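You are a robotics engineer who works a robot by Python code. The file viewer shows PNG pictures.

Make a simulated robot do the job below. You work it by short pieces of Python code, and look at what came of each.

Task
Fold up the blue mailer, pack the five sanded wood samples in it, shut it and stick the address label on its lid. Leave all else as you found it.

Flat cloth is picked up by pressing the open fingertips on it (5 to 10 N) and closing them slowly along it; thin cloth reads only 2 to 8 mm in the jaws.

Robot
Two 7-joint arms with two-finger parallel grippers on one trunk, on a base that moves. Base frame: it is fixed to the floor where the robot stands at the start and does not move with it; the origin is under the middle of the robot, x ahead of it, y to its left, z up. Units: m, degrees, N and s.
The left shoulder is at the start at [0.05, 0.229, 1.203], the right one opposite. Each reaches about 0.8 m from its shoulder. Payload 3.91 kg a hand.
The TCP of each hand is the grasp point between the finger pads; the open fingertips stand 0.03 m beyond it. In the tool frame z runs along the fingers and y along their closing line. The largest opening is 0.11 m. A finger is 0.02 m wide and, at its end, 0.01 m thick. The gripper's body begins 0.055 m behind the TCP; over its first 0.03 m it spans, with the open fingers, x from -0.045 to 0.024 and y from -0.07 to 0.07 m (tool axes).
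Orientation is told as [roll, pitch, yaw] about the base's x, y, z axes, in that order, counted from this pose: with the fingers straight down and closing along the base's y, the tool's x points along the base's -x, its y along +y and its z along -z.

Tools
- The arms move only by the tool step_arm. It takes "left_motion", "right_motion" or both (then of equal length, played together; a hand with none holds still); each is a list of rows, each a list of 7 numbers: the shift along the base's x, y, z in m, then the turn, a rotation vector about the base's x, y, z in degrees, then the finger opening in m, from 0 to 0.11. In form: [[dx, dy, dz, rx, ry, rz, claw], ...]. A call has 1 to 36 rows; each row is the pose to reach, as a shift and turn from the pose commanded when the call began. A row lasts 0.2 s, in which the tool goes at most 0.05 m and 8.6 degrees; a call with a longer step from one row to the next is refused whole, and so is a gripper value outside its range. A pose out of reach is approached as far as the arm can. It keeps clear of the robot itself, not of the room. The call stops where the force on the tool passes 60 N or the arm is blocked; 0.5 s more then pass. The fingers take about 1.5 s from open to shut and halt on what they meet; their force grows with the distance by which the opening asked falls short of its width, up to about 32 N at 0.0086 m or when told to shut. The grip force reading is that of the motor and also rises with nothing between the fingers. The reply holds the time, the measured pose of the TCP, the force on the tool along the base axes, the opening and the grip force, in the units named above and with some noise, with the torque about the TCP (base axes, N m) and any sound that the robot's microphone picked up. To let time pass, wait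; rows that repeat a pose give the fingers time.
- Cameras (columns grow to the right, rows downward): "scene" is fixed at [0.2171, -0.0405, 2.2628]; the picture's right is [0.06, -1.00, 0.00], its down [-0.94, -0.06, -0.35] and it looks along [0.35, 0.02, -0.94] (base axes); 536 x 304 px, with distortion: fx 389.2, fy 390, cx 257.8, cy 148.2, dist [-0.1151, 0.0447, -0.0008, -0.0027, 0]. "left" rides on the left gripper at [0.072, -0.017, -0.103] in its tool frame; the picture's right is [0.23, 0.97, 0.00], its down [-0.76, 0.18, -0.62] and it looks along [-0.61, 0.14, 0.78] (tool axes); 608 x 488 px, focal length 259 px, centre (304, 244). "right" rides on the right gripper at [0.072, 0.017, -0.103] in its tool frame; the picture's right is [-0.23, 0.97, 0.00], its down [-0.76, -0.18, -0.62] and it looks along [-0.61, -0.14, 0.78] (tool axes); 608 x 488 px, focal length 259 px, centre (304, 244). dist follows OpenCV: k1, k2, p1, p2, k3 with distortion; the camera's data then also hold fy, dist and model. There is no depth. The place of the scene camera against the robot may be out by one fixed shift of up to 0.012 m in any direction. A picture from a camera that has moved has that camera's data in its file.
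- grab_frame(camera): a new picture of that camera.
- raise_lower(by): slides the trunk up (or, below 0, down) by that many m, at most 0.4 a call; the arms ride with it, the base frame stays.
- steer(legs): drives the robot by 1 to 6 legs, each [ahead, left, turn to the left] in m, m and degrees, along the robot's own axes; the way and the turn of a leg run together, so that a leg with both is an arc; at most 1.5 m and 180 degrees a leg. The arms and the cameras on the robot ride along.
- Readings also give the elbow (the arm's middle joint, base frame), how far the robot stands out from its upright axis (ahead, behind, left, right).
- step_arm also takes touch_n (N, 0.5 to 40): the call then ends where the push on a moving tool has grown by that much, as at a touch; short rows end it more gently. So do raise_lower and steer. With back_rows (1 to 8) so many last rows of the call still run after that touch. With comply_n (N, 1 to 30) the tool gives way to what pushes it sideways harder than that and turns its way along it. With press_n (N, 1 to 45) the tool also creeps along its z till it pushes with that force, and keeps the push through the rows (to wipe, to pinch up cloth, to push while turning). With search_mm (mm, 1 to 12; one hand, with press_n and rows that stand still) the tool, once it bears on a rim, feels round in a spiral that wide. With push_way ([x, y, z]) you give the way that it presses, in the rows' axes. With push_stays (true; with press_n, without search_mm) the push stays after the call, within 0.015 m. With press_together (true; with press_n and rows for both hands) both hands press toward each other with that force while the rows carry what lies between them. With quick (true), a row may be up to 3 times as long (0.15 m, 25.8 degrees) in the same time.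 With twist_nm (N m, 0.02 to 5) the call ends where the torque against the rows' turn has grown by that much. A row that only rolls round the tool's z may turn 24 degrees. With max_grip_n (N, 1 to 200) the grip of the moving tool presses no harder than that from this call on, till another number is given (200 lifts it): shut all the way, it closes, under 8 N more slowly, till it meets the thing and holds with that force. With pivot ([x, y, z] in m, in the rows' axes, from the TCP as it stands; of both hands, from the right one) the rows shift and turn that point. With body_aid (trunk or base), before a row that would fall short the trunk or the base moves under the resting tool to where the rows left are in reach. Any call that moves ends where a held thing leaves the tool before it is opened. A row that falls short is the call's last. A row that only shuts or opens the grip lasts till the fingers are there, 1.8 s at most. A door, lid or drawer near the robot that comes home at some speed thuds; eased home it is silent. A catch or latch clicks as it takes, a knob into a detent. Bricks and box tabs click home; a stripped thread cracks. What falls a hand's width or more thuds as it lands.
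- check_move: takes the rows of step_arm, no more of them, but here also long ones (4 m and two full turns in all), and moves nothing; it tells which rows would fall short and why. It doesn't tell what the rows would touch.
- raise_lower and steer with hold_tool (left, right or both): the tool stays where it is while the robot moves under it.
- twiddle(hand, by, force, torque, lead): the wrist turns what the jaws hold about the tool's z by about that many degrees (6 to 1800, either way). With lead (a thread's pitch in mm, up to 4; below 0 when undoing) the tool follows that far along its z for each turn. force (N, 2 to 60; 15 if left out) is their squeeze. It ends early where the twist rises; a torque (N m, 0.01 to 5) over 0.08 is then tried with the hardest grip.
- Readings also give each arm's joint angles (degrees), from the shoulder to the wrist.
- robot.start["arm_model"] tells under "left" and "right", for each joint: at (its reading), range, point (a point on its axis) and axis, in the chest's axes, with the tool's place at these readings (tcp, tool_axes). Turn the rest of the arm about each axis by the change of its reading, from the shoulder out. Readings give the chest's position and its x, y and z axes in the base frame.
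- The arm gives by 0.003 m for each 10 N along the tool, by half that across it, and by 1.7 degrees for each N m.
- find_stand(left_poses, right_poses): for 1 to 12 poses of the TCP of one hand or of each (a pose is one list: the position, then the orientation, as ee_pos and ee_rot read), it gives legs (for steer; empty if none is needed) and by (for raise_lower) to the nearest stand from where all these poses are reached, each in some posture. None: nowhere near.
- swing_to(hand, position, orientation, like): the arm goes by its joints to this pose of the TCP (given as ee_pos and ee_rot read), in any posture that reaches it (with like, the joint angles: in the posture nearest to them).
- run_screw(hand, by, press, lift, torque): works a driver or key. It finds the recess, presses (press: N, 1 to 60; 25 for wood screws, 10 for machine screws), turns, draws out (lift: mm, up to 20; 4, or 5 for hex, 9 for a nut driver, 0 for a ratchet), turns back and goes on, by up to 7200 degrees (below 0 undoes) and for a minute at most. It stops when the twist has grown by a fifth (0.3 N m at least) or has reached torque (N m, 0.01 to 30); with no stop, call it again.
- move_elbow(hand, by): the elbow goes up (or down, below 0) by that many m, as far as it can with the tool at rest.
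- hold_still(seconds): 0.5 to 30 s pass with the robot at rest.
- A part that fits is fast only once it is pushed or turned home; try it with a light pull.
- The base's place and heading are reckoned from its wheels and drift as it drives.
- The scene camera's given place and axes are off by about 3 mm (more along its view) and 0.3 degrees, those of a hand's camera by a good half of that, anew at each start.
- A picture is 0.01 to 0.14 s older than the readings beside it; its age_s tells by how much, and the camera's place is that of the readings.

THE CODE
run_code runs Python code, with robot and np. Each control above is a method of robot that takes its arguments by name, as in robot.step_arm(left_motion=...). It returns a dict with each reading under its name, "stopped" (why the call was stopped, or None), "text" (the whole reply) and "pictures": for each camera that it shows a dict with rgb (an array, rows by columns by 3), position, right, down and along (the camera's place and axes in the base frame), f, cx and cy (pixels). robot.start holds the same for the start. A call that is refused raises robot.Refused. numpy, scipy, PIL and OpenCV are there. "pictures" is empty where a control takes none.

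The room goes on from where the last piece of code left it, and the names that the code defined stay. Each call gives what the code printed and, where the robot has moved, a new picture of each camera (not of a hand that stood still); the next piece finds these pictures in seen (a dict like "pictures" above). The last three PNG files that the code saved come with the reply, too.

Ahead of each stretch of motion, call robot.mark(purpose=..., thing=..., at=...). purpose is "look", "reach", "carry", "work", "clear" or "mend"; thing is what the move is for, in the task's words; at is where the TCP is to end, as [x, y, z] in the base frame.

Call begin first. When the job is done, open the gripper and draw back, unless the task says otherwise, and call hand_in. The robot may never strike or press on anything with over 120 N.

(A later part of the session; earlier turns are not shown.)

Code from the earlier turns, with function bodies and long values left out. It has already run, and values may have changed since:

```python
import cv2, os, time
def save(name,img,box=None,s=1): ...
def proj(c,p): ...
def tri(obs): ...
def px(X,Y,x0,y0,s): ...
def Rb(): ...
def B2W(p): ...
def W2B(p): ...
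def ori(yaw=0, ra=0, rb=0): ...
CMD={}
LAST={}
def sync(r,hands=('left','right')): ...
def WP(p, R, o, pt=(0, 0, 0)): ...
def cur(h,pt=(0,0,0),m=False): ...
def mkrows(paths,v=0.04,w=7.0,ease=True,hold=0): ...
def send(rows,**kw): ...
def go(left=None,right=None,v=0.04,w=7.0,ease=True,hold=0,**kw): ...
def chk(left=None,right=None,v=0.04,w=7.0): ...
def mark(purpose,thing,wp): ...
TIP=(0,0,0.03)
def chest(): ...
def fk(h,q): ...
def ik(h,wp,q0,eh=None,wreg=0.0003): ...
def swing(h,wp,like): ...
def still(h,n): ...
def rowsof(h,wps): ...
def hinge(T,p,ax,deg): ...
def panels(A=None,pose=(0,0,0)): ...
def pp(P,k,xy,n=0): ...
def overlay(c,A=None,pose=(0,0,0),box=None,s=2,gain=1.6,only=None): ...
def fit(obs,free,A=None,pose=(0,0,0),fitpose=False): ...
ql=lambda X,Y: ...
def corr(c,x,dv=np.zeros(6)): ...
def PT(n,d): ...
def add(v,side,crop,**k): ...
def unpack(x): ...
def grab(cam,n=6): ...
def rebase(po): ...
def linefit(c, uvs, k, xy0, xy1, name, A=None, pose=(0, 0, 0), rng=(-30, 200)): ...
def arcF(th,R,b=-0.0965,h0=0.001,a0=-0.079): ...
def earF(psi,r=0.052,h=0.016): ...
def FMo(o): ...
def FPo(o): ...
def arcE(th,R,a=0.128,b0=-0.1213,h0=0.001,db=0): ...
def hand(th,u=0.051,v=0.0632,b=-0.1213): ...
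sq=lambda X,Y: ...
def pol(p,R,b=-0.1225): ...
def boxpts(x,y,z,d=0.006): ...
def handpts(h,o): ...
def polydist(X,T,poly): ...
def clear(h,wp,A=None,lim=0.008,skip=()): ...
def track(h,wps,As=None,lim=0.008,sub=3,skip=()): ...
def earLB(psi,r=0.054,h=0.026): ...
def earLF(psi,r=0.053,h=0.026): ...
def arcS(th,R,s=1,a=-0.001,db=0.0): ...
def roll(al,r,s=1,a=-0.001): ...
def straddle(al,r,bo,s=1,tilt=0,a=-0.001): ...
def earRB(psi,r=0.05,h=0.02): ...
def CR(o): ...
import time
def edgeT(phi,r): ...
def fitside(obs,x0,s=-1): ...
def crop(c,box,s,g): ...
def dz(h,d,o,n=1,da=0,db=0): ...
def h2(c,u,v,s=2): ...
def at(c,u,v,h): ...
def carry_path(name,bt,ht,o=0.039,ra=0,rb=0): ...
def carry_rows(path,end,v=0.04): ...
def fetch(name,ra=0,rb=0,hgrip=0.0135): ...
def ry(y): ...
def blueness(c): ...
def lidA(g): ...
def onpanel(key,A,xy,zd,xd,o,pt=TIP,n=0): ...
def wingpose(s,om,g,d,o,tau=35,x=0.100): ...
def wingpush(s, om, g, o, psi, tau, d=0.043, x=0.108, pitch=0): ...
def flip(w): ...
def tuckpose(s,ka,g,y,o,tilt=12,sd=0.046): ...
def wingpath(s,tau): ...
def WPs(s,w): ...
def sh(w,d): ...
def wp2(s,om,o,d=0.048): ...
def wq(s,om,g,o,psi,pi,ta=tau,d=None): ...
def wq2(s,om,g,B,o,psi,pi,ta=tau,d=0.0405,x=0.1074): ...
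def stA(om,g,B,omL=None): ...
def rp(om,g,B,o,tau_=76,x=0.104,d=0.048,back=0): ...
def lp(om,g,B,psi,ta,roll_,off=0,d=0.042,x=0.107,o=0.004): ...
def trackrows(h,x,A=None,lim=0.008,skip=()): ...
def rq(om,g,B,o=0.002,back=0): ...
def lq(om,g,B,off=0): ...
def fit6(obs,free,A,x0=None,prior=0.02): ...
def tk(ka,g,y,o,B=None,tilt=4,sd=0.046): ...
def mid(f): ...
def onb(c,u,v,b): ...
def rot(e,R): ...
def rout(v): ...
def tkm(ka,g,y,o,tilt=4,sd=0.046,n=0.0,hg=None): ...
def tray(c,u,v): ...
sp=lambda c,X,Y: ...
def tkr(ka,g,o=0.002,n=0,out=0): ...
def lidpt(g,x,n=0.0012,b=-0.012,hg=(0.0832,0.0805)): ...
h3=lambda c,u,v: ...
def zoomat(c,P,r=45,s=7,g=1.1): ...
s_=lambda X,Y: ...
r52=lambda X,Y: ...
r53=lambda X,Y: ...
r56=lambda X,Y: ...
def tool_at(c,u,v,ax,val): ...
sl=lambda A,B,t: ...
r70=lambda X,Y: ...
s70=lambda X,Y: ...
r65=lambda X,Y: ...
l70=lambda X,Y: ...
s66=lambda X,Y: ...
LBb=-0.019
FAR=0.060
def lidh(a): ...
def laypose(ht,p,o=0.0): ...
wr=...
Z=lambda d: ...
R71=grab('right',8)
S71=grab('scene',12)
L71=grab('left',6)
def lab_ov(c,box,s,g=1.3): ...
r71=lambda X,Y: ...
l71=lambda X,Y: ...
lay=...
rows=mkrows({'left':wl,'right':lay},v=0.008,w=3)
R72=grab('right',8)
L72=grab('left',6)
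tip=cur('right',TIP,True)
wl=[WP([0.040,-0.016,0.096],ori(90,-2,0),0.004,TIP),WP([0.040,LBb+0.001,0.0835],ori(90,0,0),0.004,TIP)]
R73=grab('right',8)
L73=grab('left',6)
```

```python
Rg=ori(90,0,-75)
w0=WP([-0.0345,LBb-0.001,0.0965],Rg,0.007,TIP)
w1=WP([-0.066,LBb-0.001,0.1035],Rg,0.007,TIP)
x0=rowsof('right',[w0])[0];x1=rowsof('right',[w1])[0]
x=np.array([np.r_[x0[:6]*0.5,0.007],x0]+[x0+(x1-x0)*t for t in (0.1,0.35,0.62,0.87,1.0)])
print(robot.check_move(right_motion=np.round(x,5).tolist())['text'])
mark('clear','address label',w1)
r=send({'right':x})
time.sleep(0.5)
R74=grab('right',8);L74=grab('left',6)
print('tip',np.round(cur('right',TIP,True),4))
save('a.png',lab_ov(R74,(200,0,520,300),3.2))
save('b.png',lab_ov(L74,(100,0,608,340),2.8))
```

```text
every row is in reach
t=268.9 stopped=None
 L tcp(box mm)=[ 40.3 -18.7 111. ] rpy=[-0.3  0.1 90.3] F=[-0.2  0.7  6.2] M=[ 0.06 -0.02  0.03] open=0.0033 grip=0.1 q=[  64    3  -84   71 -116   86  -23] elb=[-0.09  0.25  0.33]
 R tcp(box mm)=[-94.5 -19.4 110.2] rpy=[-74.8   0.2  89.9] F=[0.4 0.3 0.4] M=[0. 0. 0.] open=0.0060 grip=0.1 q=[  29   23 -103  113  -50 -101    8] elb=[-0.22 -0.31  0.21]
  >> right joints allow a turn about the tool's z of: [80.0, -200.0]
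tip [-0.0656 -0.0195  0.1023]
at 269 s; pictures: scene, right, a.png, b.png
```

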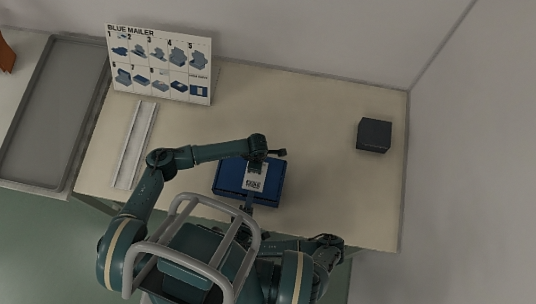

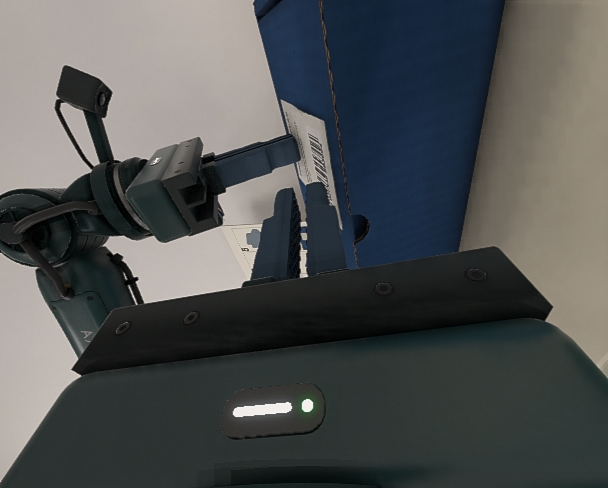

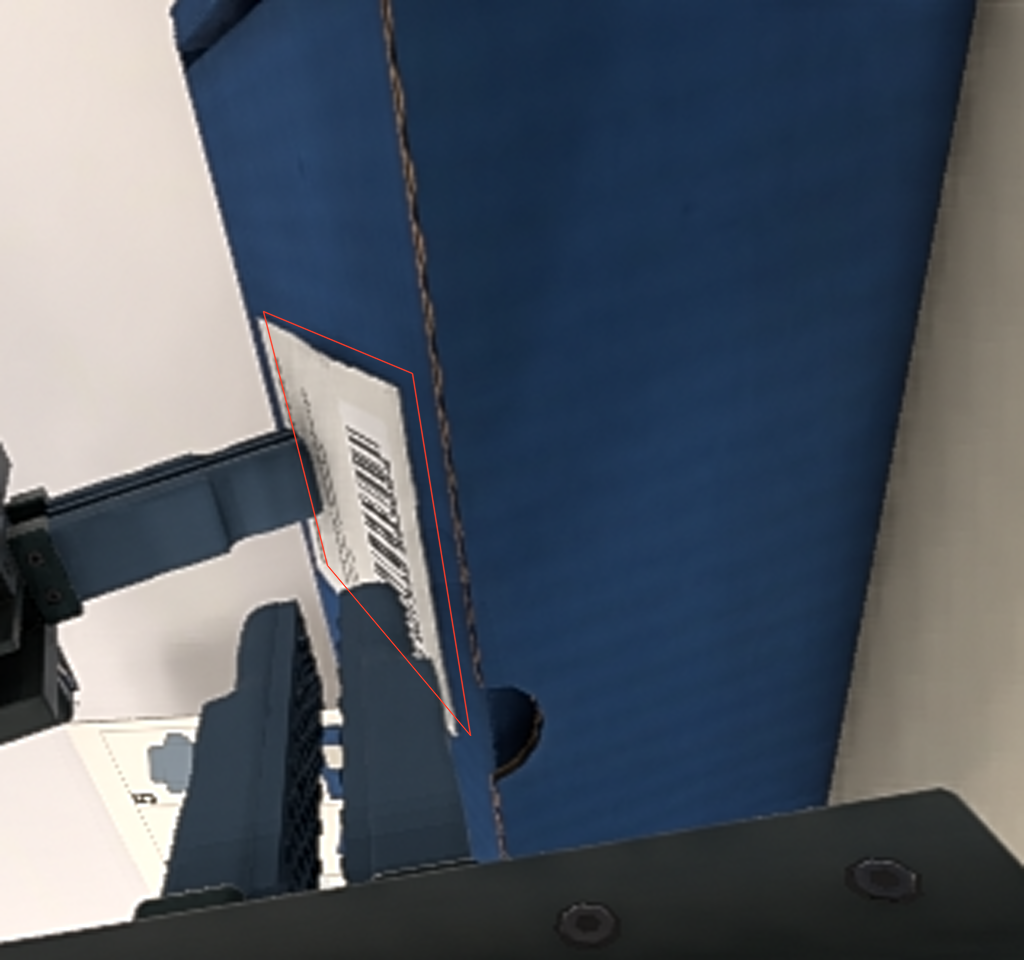

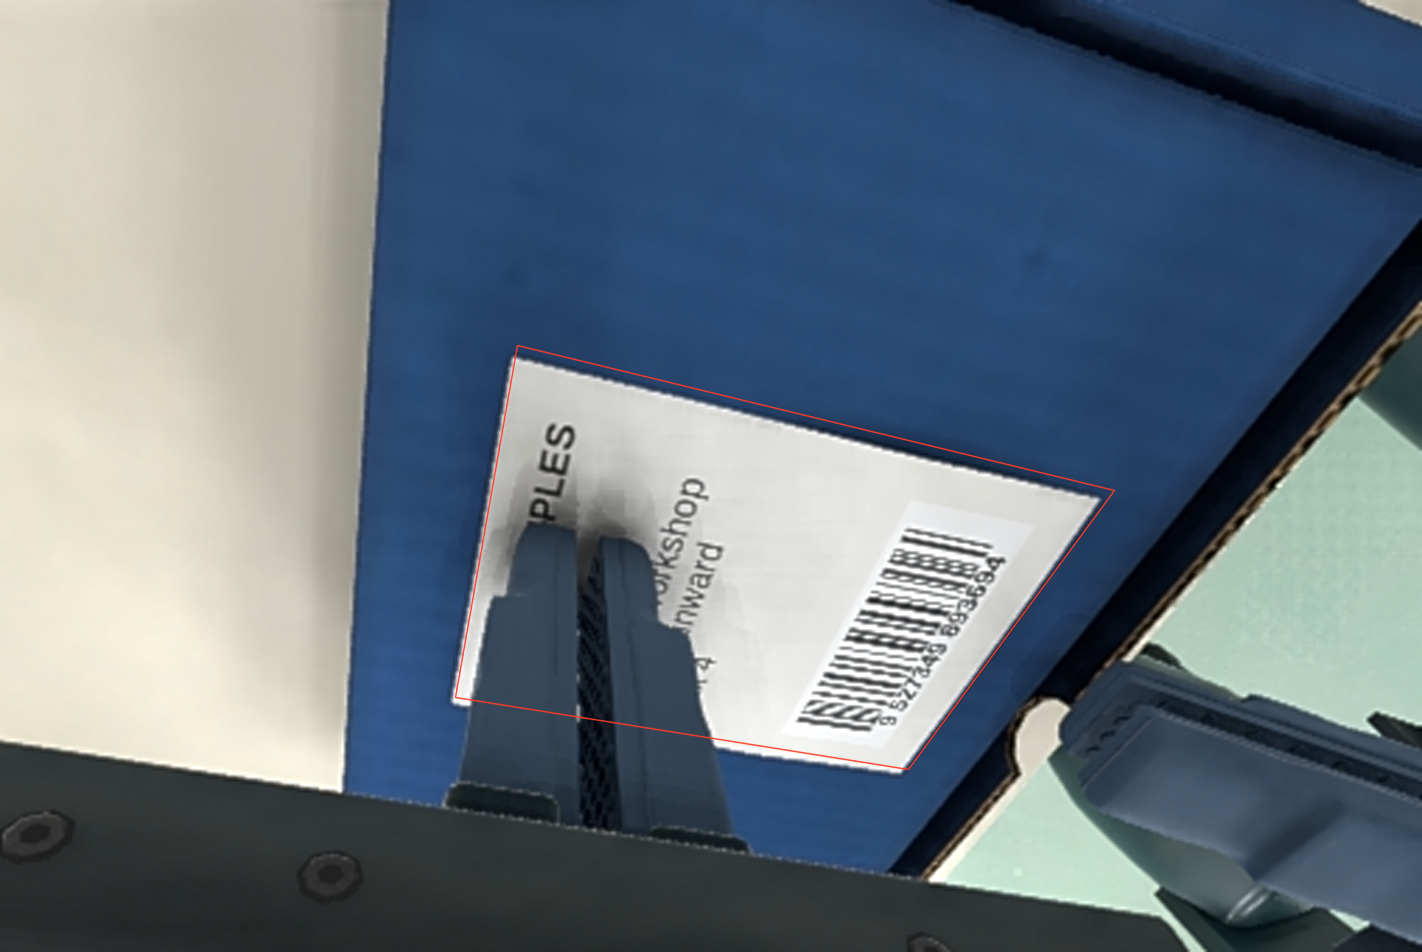

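```python
CMD['left'][0]=CMD['left'][0]-np.array([0,0,0.0022])
LC=-0.0178
def labh(a): return 0.081+(a-0.04)*0.033
wr=[WP([-0.067,-0.05,0.111],Z(10)*ori(90,0,-74),0.007,TIP),WP([-0.075,-0.15,0.135],Z(22)*ori(90,0,-68),0.025,TIP),WP([-0.075,-0.22,0.165],Z(28)*ori(90,0,-60),0.07,TIP)]
wl=[WP([0.038,LC,0.090],ori(80,0,0),0.004,TIP),WP([0.022,LC,0.094],ori(45,0,-1),0.004,TIP),WP([0.007,LC,0.090],ori(10,0,-1.8),0.004,TIP),WP([0.004,LC,labh(0.004)+0.0035],ori(0,0,-1.9),0.004,TIP)]
track('right',wr,lim=0.006);track('left',wl,lim=0.002)
chk(left=wl,right=wr,v=0.03,w=8)
q=np.array(LAST['r']['right_joint angles'],float)
for w in wr: q,_,_=ik('right',w,q)
print(np.round(W2B(fk('right',q)[2][3]),3))
```

```text
0 [  34   36 -108  122  -51  -90   11]  
1 [  42   69 -112  136  -54  -61   18]  
2 [  47   93 -105  140  -47  -31   18]  
0 [  65    3  -84   73 -115   87  -32]  
1 [  68    5  -89   79 -113   85  -62]  
2 [  70    6  -93   83 -111   82  -92]  
3 [  70    6  -95   83 -111   81 -102]  
13 rows: every row is in reach
[-0.357 -0.52   0.457]
at 269 s; pictures: scene
```

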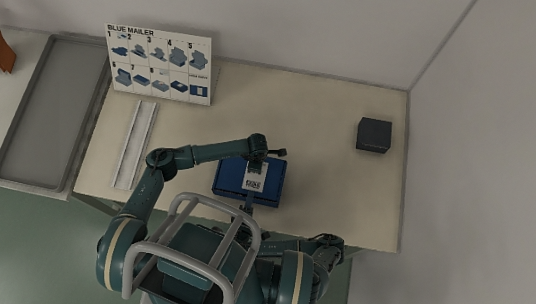

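```python
wr=[WP([-0.067,-0.05,0.111],Z(10)*ori(90,0,-74),0.007,TIP),WP([-0.060,-0.14,0.125],Z(20)*ori(90,0,-72),0.02,TIP),WP([-0.03,-0.225,0.135],Z(25)*ori(90,0,-70),0.07,TIP)]
q=np.array(LAST['r']['right_joint angles'],float)
for w in wr: q,_,_=ik('right',w,q)
print(np.round(q),np.round(W2B(fk('right',q)[2][3]),3))
c=chk(left=wl,right=wr,v=0.03,w=8)
assert 'every row is in reach' in c['text']
mark('reach','address label',wl[-1])
r=go(left=wl,right=wr,v=0.03,w=8)
R75=grab('right',8);L75=grab('left',6)
print('tip',np.round(cur('left',TIP,True),4))
save('a.png',lab_ov(R75,(150,0,520,300),3.2))
save('b.png',lab_ov(L75,(50,0,608,340),2.6))
```

```text
[  48.   81. -110.  127.  -67.  -42.   38.] [-0.312 -0.512  0.414]
13 rows: every row is in reach
t=272.0 stopped=None
 L tcp(box mm)=[  3.3 -16.5 112.2] rpy=[ 0.1 -2.1 -0.2] F=[-0.3 -0.2  1. ] M=[-0.06 -0.02  0.01] open=0.0033 grip=0.0 q=[  70    6  -96   83 -111   80 -102] elb=[-0.08  0.27  0.36]
 R tcp(box mm)=[ -53.3 -237.1  144.5] rpy=[-69.6  -0.1 115. ] F=[-0.6 -0.6 -0.2] M=[ 0.   -0.02 -0.03] open=0.0699 grip=0.1 q=[  50   81 -112  126  -66  -42   38] elb=[-0.31 -0.51  0.42]
  >> left joints allow a turn about the tool's z of: [70.0, -300.0]
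  >> right joints allow a turn about the tool's z of: [130.0, -210.0]
tip [ 0.0044 -0.0165  0.0822]
at 272 s; pictures: scene, right, left, a.png, b.png
```

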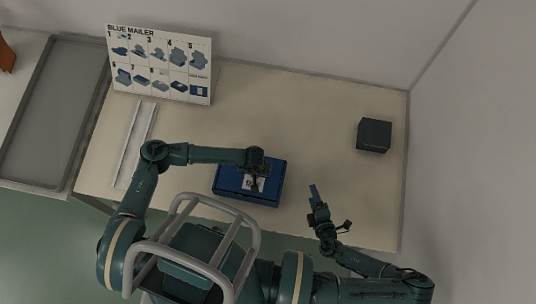

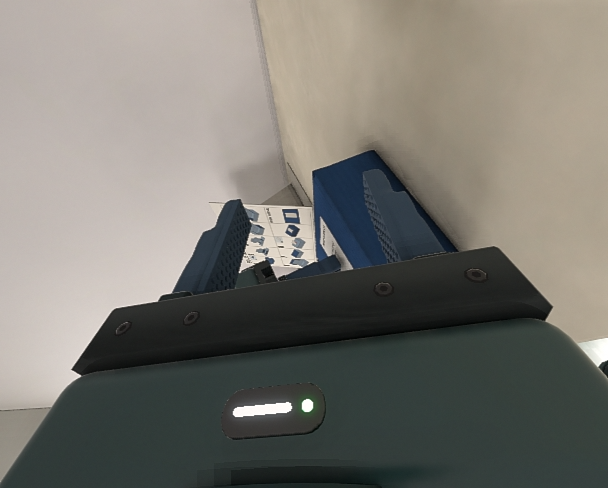

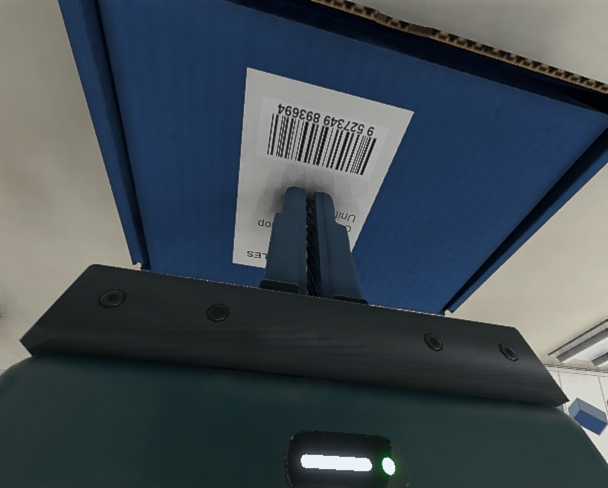

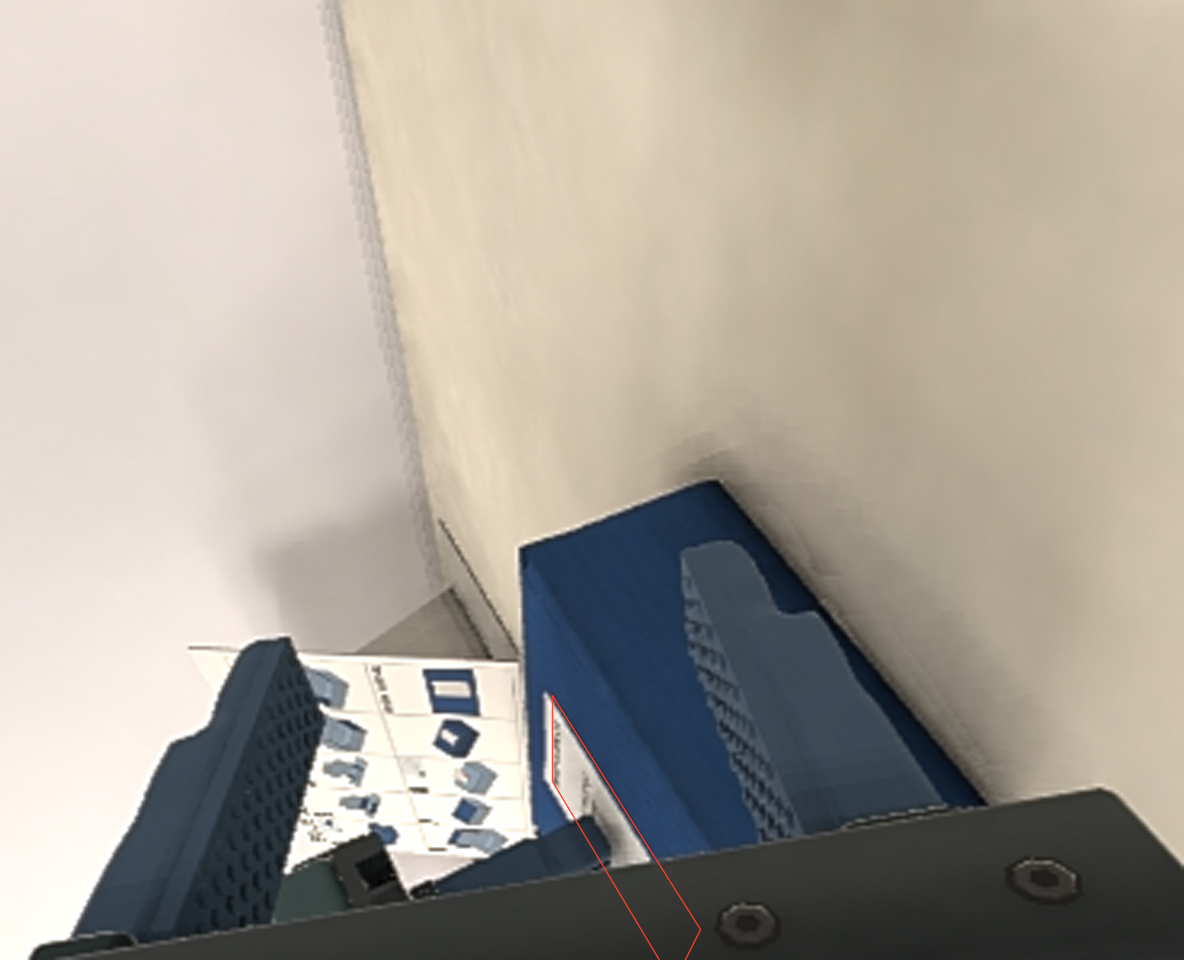

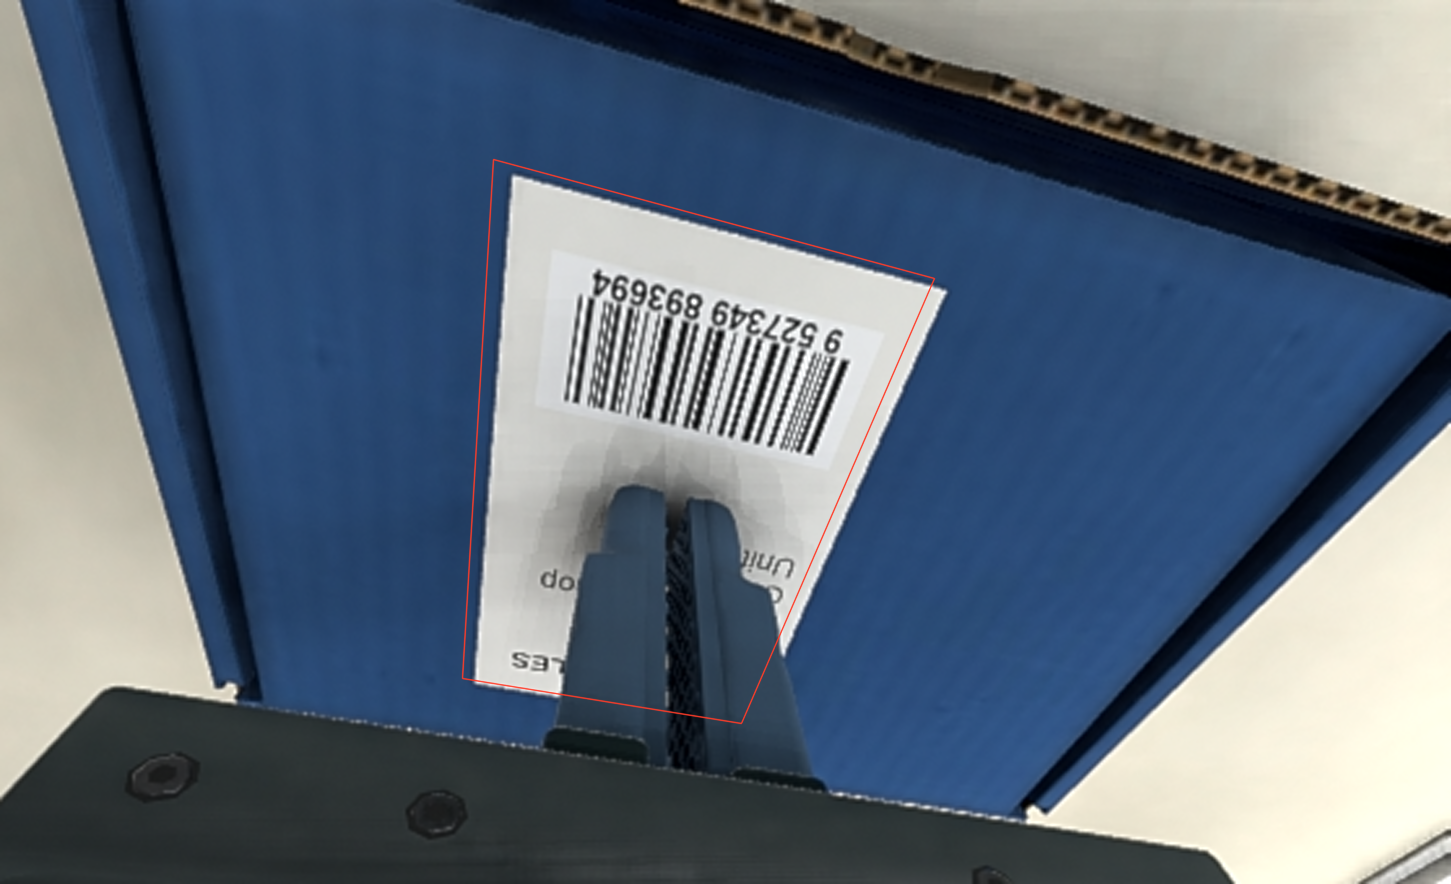

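```python
sync(LAST['r'],['left']);LC=-0.0165
def spread():
    x=np.array([[0,0,0,0,0,0,o] for o in (0.004,0.004,0.004,0.004,0.012,0.022,0.032,0.042,0.052,0.052)],float)
    r=send({'left':x},press_n=7)
    CMD['left'][0]=CMD['left'][0]-np.array([0,0,0.0022]);print('tip',np.round(cur('left',TIP,True),4));return r
mark('work','address label',WP([0.004,LC,labh(0.004)],ori(0,0,-1.9),0.052,TIP))
r=spread()
L76=grab('left',6)
save('b.png',lab_ov(L76,(50,0,608,340),2.6))
```

```text
t=275.2 stopped=None
 L tcp(box mm)=[  2.3 -17.6 109.7] rpy=[-0.1 -2.2 -0.2] F=[ 0.3 -3.2  6.5] M=[0.12 0.01 0.  ] open=0.0519 grip=0.1 q=[  70    6  -96   82 -111   80 -102] elb=[-0.08  0.27  0.36]
 R tcp(box mm)=[ -53.8 -237.1  144.3] rpy=[-69.6  -0.1 115. ] F=[1.  0.1 0.3] M=[ 0.01 -0.03  0.02] open=0.0699 grip=0.1 q=[  50   81 -112  126  -66  -42   38] elb=[-0.31 -0.51  0.42]
  >> left_mean force: [0.21, 0.67, 6.38]
  >> right_mean force: [-0.01, 0.04, -0.07]
  >> left joints allow a turn about the tool's z of: [70.0, -300.0]
tip [ 0.0035 -0.0176  0.0797]
at 275 s; pictures: scene, left, b.png
```

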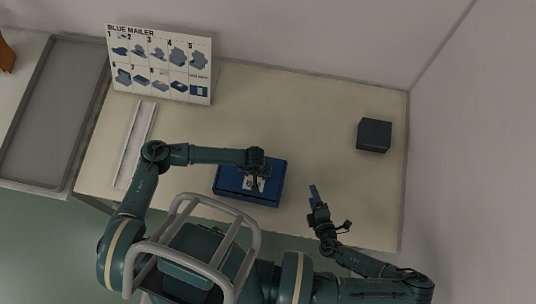

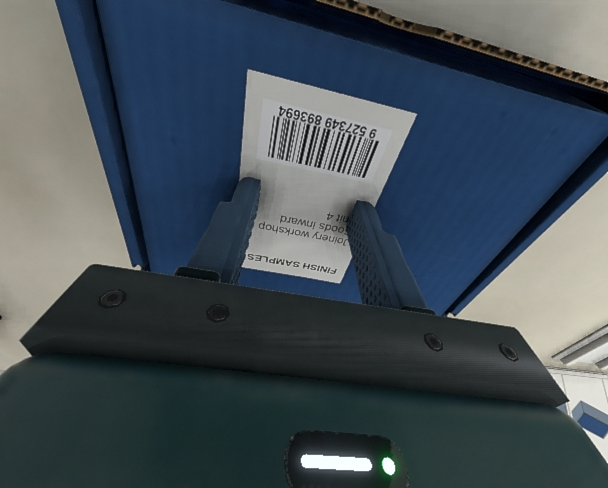

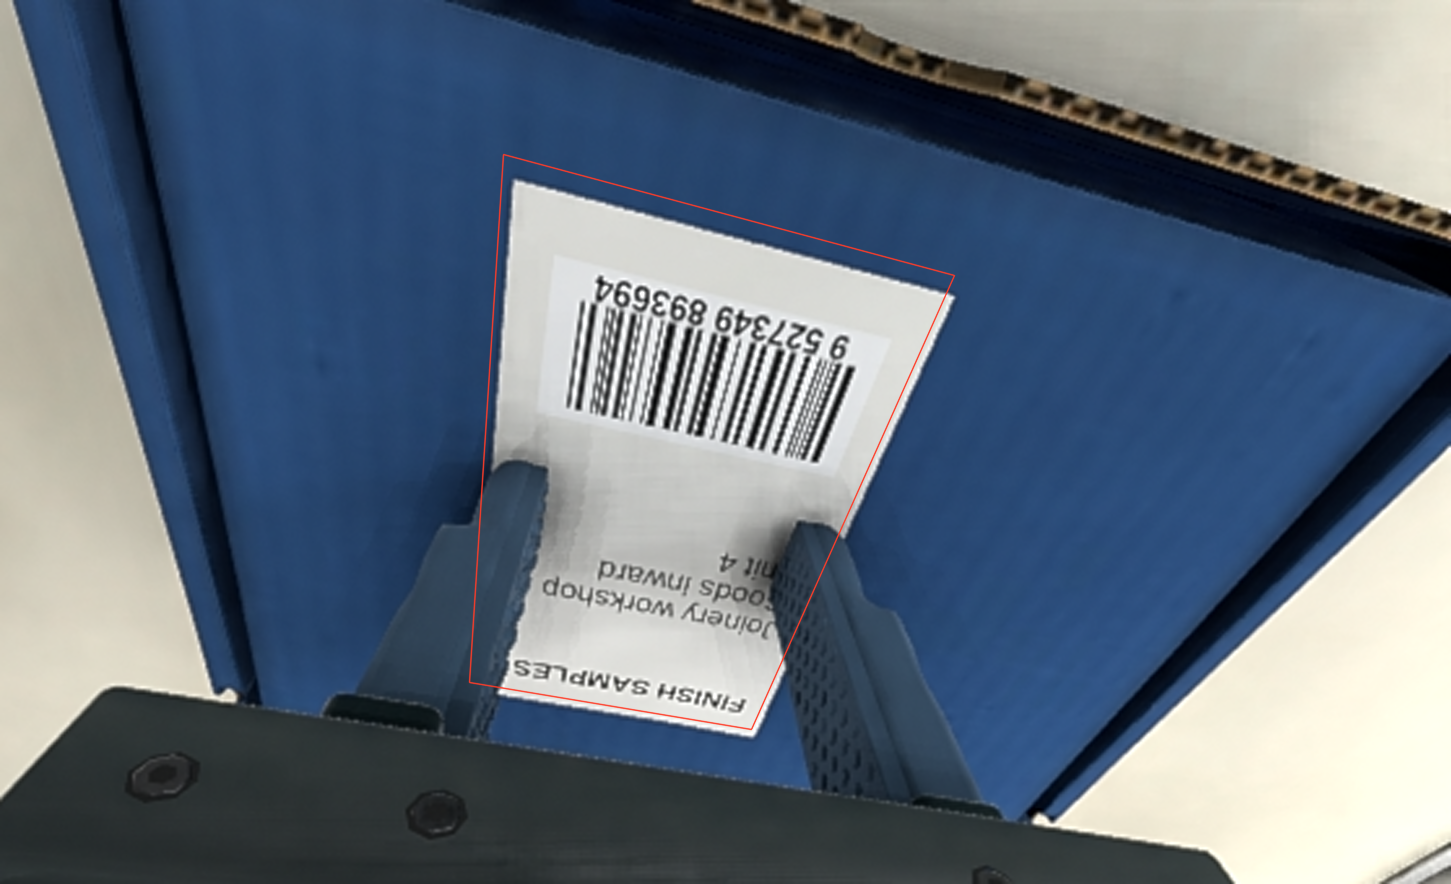

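```python
R0_=ori(0,0,-1.9);LC=-0.0172
wl=[WP([0.001,LC,0.088],R0_,0.050,TIP),WP([-0.016,LC,0.091],R0_,0.025,TIP),WP([-0.032,LC,0.087],R0_,0.004,TIP),WP([-0.035,LC,labh(-0.035)+0.0035],R0_,0.004,TIP)]
mark('work','address label',wl[-1])
r=go(left=wl,v=0.012,w=5)
sync(r,['left'])
r=spread()
L77=grab('left',6)
save('b.png',lab_ov(L77,(0,0,608,340),2.4))
```

```text
t=276.7 stopped=None
 L tcp(box mm)=[-35.5 -15.9 110.4] rpy=[ 0.3 -2.   0.2] F=[ 0.   0.6 -0.9] M=[ 0.02  0.01 -0.02] open=0.0045 grip=0.2 q=[  70    7  -97   91 -113   81  -94] elb=[-0.08  0.28  0.35]
 R tcp(box mm)=[ -53.7 -237.   144.2] rpy=[-69.6  -0.1 115. ] F=[1.3 0.6 0.5] M=[ 0.02  0.02 -0.01] open=0.0699 grip=0.1 q=[  50   81 -112  126  -66  -42   38] elb=[-0.31 -0.51  0.42]
  >> left joints allow a turn about the tool's z of: [80.0, -300.0]
t=279.9 stopped=None
 L tcp(box mm)=[-35.  -16.6 108.7] rpy=[ 0.2 -1.8  0.4] F=[0.5 3.1 6.5] M=[-0.12  0.04  0.  ] open=0.0518 grip=0.0 q=[  70    7  -97   91 -113   81  -95] elb=[-0.09  0.28  0.35]
 R tcp(box mm)=[ -55.  -236.2  144.6] rpy=[-69.6  -0.1 115. ] F=[-0.6 -0.5  0.3] M=[ 0.01 -0.01 -0.01] open=0.0699 grip=0.1 q=[  50   81 -112  126  -66  -42   38] elb=[-0.31 -0.51  0.42]
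  >> left_mean force: [0.11, 2.1, 6.72]
  >> right_mean force: [0.02, -0.07, 0.08]
  >> left joints allow a turn about the tool's z of: [80.0, -300.0]
tip [-0.034  -0.0165  0.0787]
at 280 s; pictures: scene, left, b.png
```

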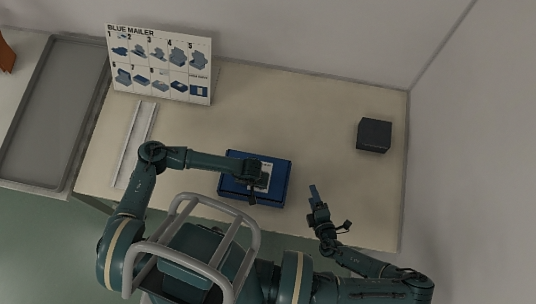

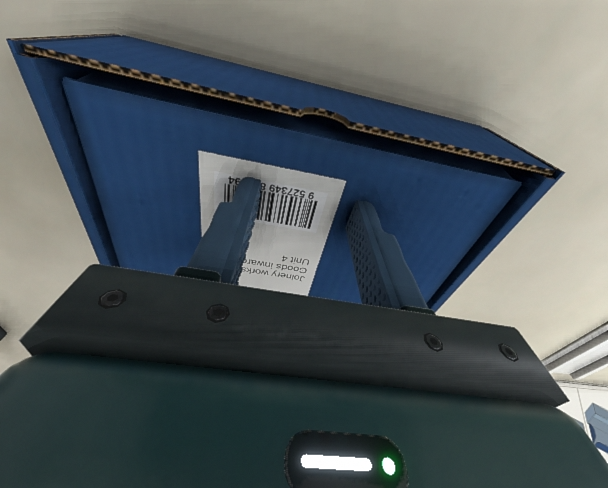

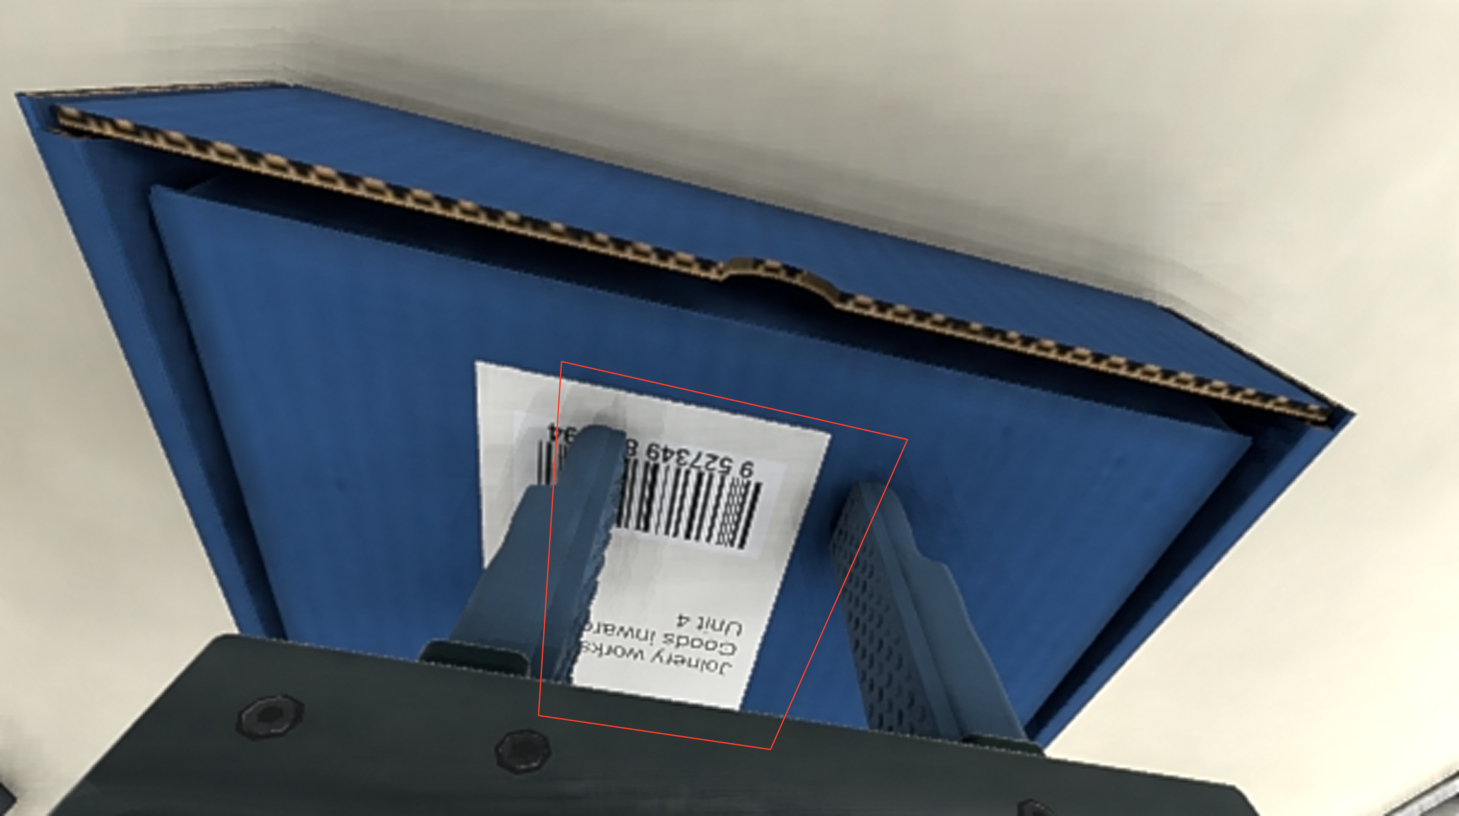

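```python
l77=lambda X,Y:(L77,)+px(X,Y,0,0,2.4)
S77=grab('scene',12)
obs=[('lid',(0.3118,-0.1134),l77(151,185)),('lid',(0.3118,0.1134),l77(1251,437)),('OR',(-0.0805,-0.2025),l77(19,94)),('OL',(-0.0805,0.2025),l77(1354,413)),
('OR',(-0.0805,-0.1238),l77(280,81)),('OL',(-0.0805,0.1238),l77(1163,305))]
A,po=fit(obs,['lid'],fitpose=True,pose=(0,-0.018,0))
def inbox(p,po): 
    v=Z(-po[2]).apply(np.r_[p[0]-po[0],p[1]-po[1],p[2]]);return np.round(v*1e3,1)
print('NR',inbox(at(*l77(475,361),0.0778),po),'NL',inbox(at(*l77(831,434),0.0778),po))
l76=lambda X,Y:(L76,)+px(X,Y,50,0,2.6)
print('before: NR',np.round(at(*l76(513,179),0.0778)*1e3,1),'NL',np.round(at(*l76(955,297),0.0778)*1e3,1),'FL',np.round(at(*l76(754,737),0.0815)*1e3,1))
save('b.png',overlay(L77,A,po,box=(0,0,608,340),s=2.4,gain=1.3,only=['F','lid','OL','OR','TL','TR']))
save('c.png',overlay(S77,A,po,box=(195,130,305,220),s=9,gain=1.5,only=['F','lid','OL','OR']))
```

```text
{'lid': 95.6} [ 0.0008 -0.0165  0.9316] res [-1.1 -3.4  0.8 -2.9 -0.4  2.3 -1.   1.7  4.5  0.8 -2.2 -0.6]
NR [-52.2 -56.4  77.8] NL [-52.3  19.2  77.8]
before: NR [-51.3 -55.   77.8] NL [-51.1  20.3  77.8] FL [62.  20.5 81.5]
at 280 s; pictures: b.png, c.png
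```

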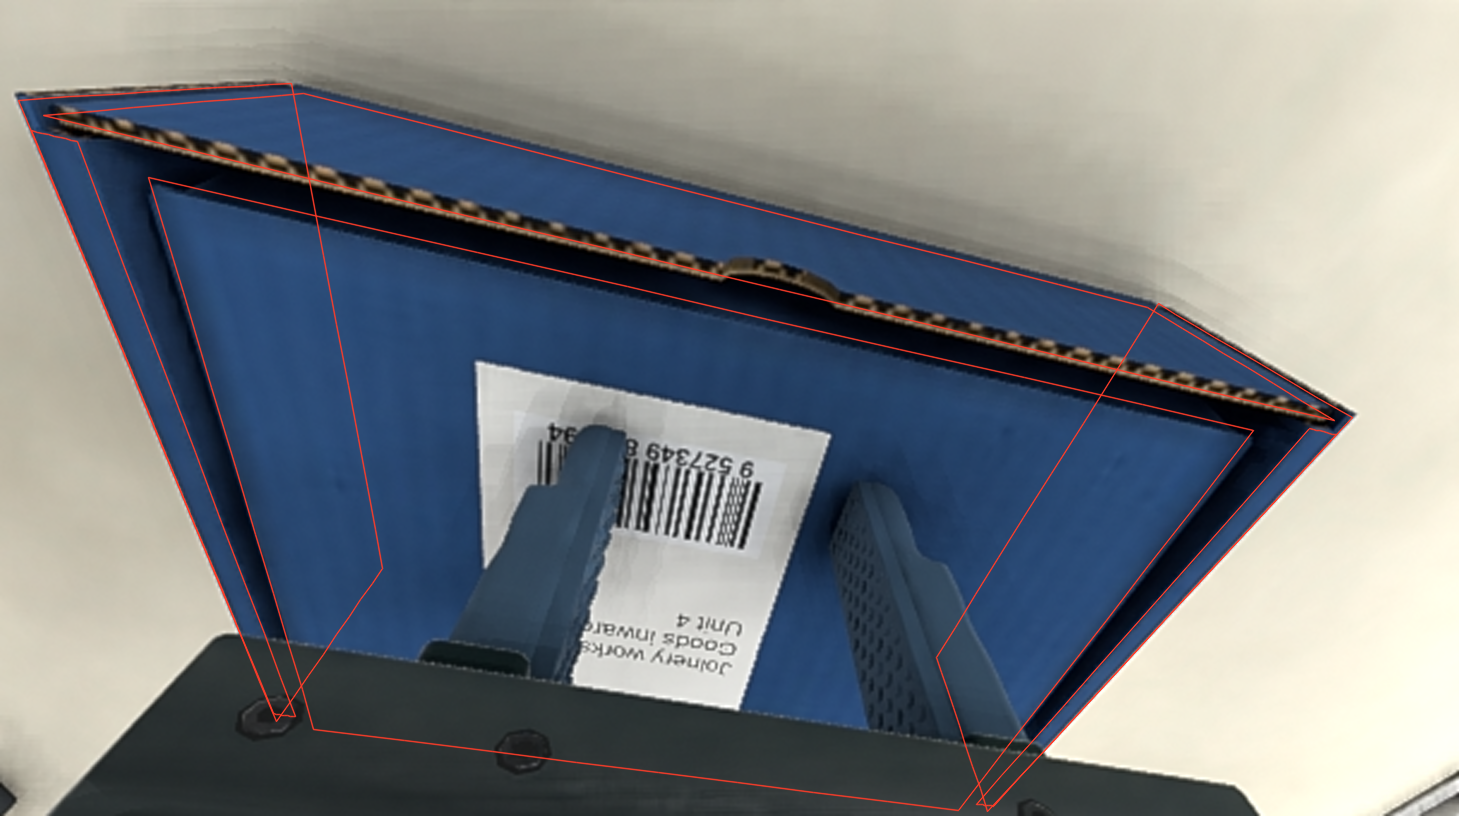

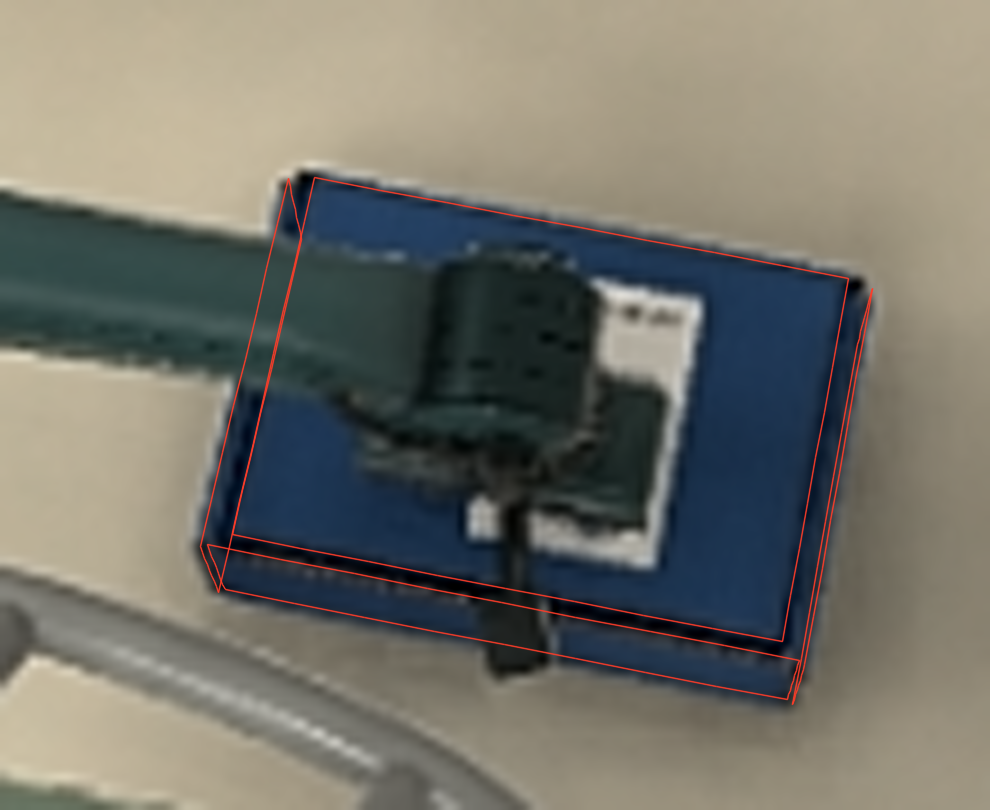

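```python
rebase(po)
p=cur('left',TIP);print(np.round(p,4));LC=-0.0186
R0_=ori(0,0,-1.9)
wl=[WP([p[0],p[1]-0.002,0.086],R0_,0.052,TIP),WP([-0.037,LC+0.002,0.087],R0_,0.048,TIP),WP([-0.038,LC,labh(-0.038)+0.0035],R0_,0.048,TIP)]
mark('work','address label',wl[-1])
r=go(left=wl,v=0.01,w=5);sync(r,['left'])
r=send(still('left',5),press_n=8);CMD['left'][0]=CMD['left'][0]-np.array([0,0,0.0025]);print('tip',np.round(cur('left',TIP,True),4))
L78=grab('left',6)
wl=[WP([-0.034,LC,0.087],R0_,0.048,TIP),WP([0.004,LC,0.093],R0_,0.048,TIP),WP([0.040,LC,0.090],R0_,0.048,TIP),WP([0.044,LC,labh(0.044)+0.0035],R0_,0.048,TIP)]
mark('work','address label',wl[-1])
r=go(left=wl,v=0.02,w=5);sync(r,['left'])
r=send(still('left',5),press_n=8);CMD['left'][0]=CMD['left'][0]-np.array([0,0,0.0025]);print('tip',np.round(cur('left',TIP,True),4))
L79=grab('left',6);R79=grab('right',6)
save('a.png',lab_ov(L78,(0,0,608,340),2.4))
save('b.png',lab_ov(L79,(0,0,608,340),2.4))
save('c.png',crop(R79,(280,130,420,290),6,1.3))
```

```text
{'C': array([ 0.6155, -0.0068,  0.799 ]), 'yaw': np.float64(-7.738686153860324)}
[-0.0348  0.0006  0.0765]
t=281.5 stopped=None
 L tcp(box mm)=[-39.1 -17.1 110.9] rpy=[ 0.  -1.7 -0.2] F=[-0.5  0.6 -0.4] M=[ 0.04 -0.02  0.02] open=0.0479 grip=0.0 q=[  70    4  -97   88 -112   82  -93] elb=[-0.08  0.27  0.35]
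 R tcp(box mm)=[ -59.  -219.2  144.4] rpy=[-69.6  -0.1 114. ] F=[0.7 0.9 0.5] M=[0.04 0.01 0.02] open=0.0699 grip=0.1 q=[  50   81 -112  126  -66  -42   38] elb=[-0.32 -0.49  0.42]
  >> left joints allow a turn about the tool's z of: [80.0, -290.0]
t=282.7 stopped=None
 L tcp(box mm)=[-38.9 -18.8 109. ] rpy=[-0.  -1.8 -0.2] F=[-1.   1.4  9.2] M=[ 0.01  0.04 -0.03] open=0.0479 grip=0.0 q=[  69    4  -97   88 -112   81  -94] elb=[-0.08  0.27  0.35]
 R tcp(box mm)=[ -59.4 -218.8  144.4] rpy=[-69.6  -0.1 114. ] F=[-0.5 -0.5  0.1] M=[-0.02  0.03  0.03] open=0.0699 grip=0.0 q=[  50   81 -112  126  -67  -42   38] elb=[-0.32 -0.49  0.42]
  >> left_mean force: [-0.04, 1.46, 5.98]
  >> right_mean force: [-0.1, 0.0, 0.28]
  >> left joints allow a turn about the tool's z of: [80.0, -290.0]
tip [-0.0379 -0.0188  0.079 ]
t=284.3 stopped=None
 L tcp(box mm)=[ 43.1 -18.6 114.1] rpy=[ 0.1 -1.7 -0.2] F=[-0.3  0.2  0.7] M=[ 0.   -0.03  0.01] open=0.0482 grip=0.1 q=[  71    0  -95   69 -108   79 -109] elb=[-0.08  0.25  0.36]
 R tcp(box mm)=[ -59.  -219.1  144.4] rpy=[-69.6  -0.1 114. ] F=[ 0.6 -0.1  0.2] M=[-0.01  0.02 -0.01] open=0.0699 grip=0.0 q=[  50   81 -112  126  -66  -42   38] elb=[-0.32 -0.49  0.42]
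  >> left joints allow a turn about the tool's z of: [60.0, -300.0]
t=285.5 stopped=None
 L tcp(box mm)=[ 43.4 -17.5 110.7] rpy=[ 0.1 -1.9 -0.1] F=[1.  2.3 7.3] M=[ 0.    0.07 -0.01] open=0.0482 grip=0.7 q=[  71    0  -95   69 -108   78 -109] elb=[-0.08  0.25  0.36]
 R tcp(box mm)=[ -59.4 -218.8  144.4] rpy=[-69.6  -0.1 114. ] F=[ 0.  -0.2 -0.7] M=[-0.02  0.01  0.  ] open=0.0699 grip=0.0 q=[  50   81 -112  126  -67  -42   38] elb=[-0.32 -0.49  0.42]
  >> left_mean force: [0.66, 1.1, 6.88]
  >> right_mean force: [-0.28, -0.04, -0.17]
  >> left joints allow a turn about the tool's z of: [60.0, -300.0]
tip [ 0.0444 -0.0175  0.0807]
at 286 s; pictures: scene, left, a.png, b.png, c.png
```

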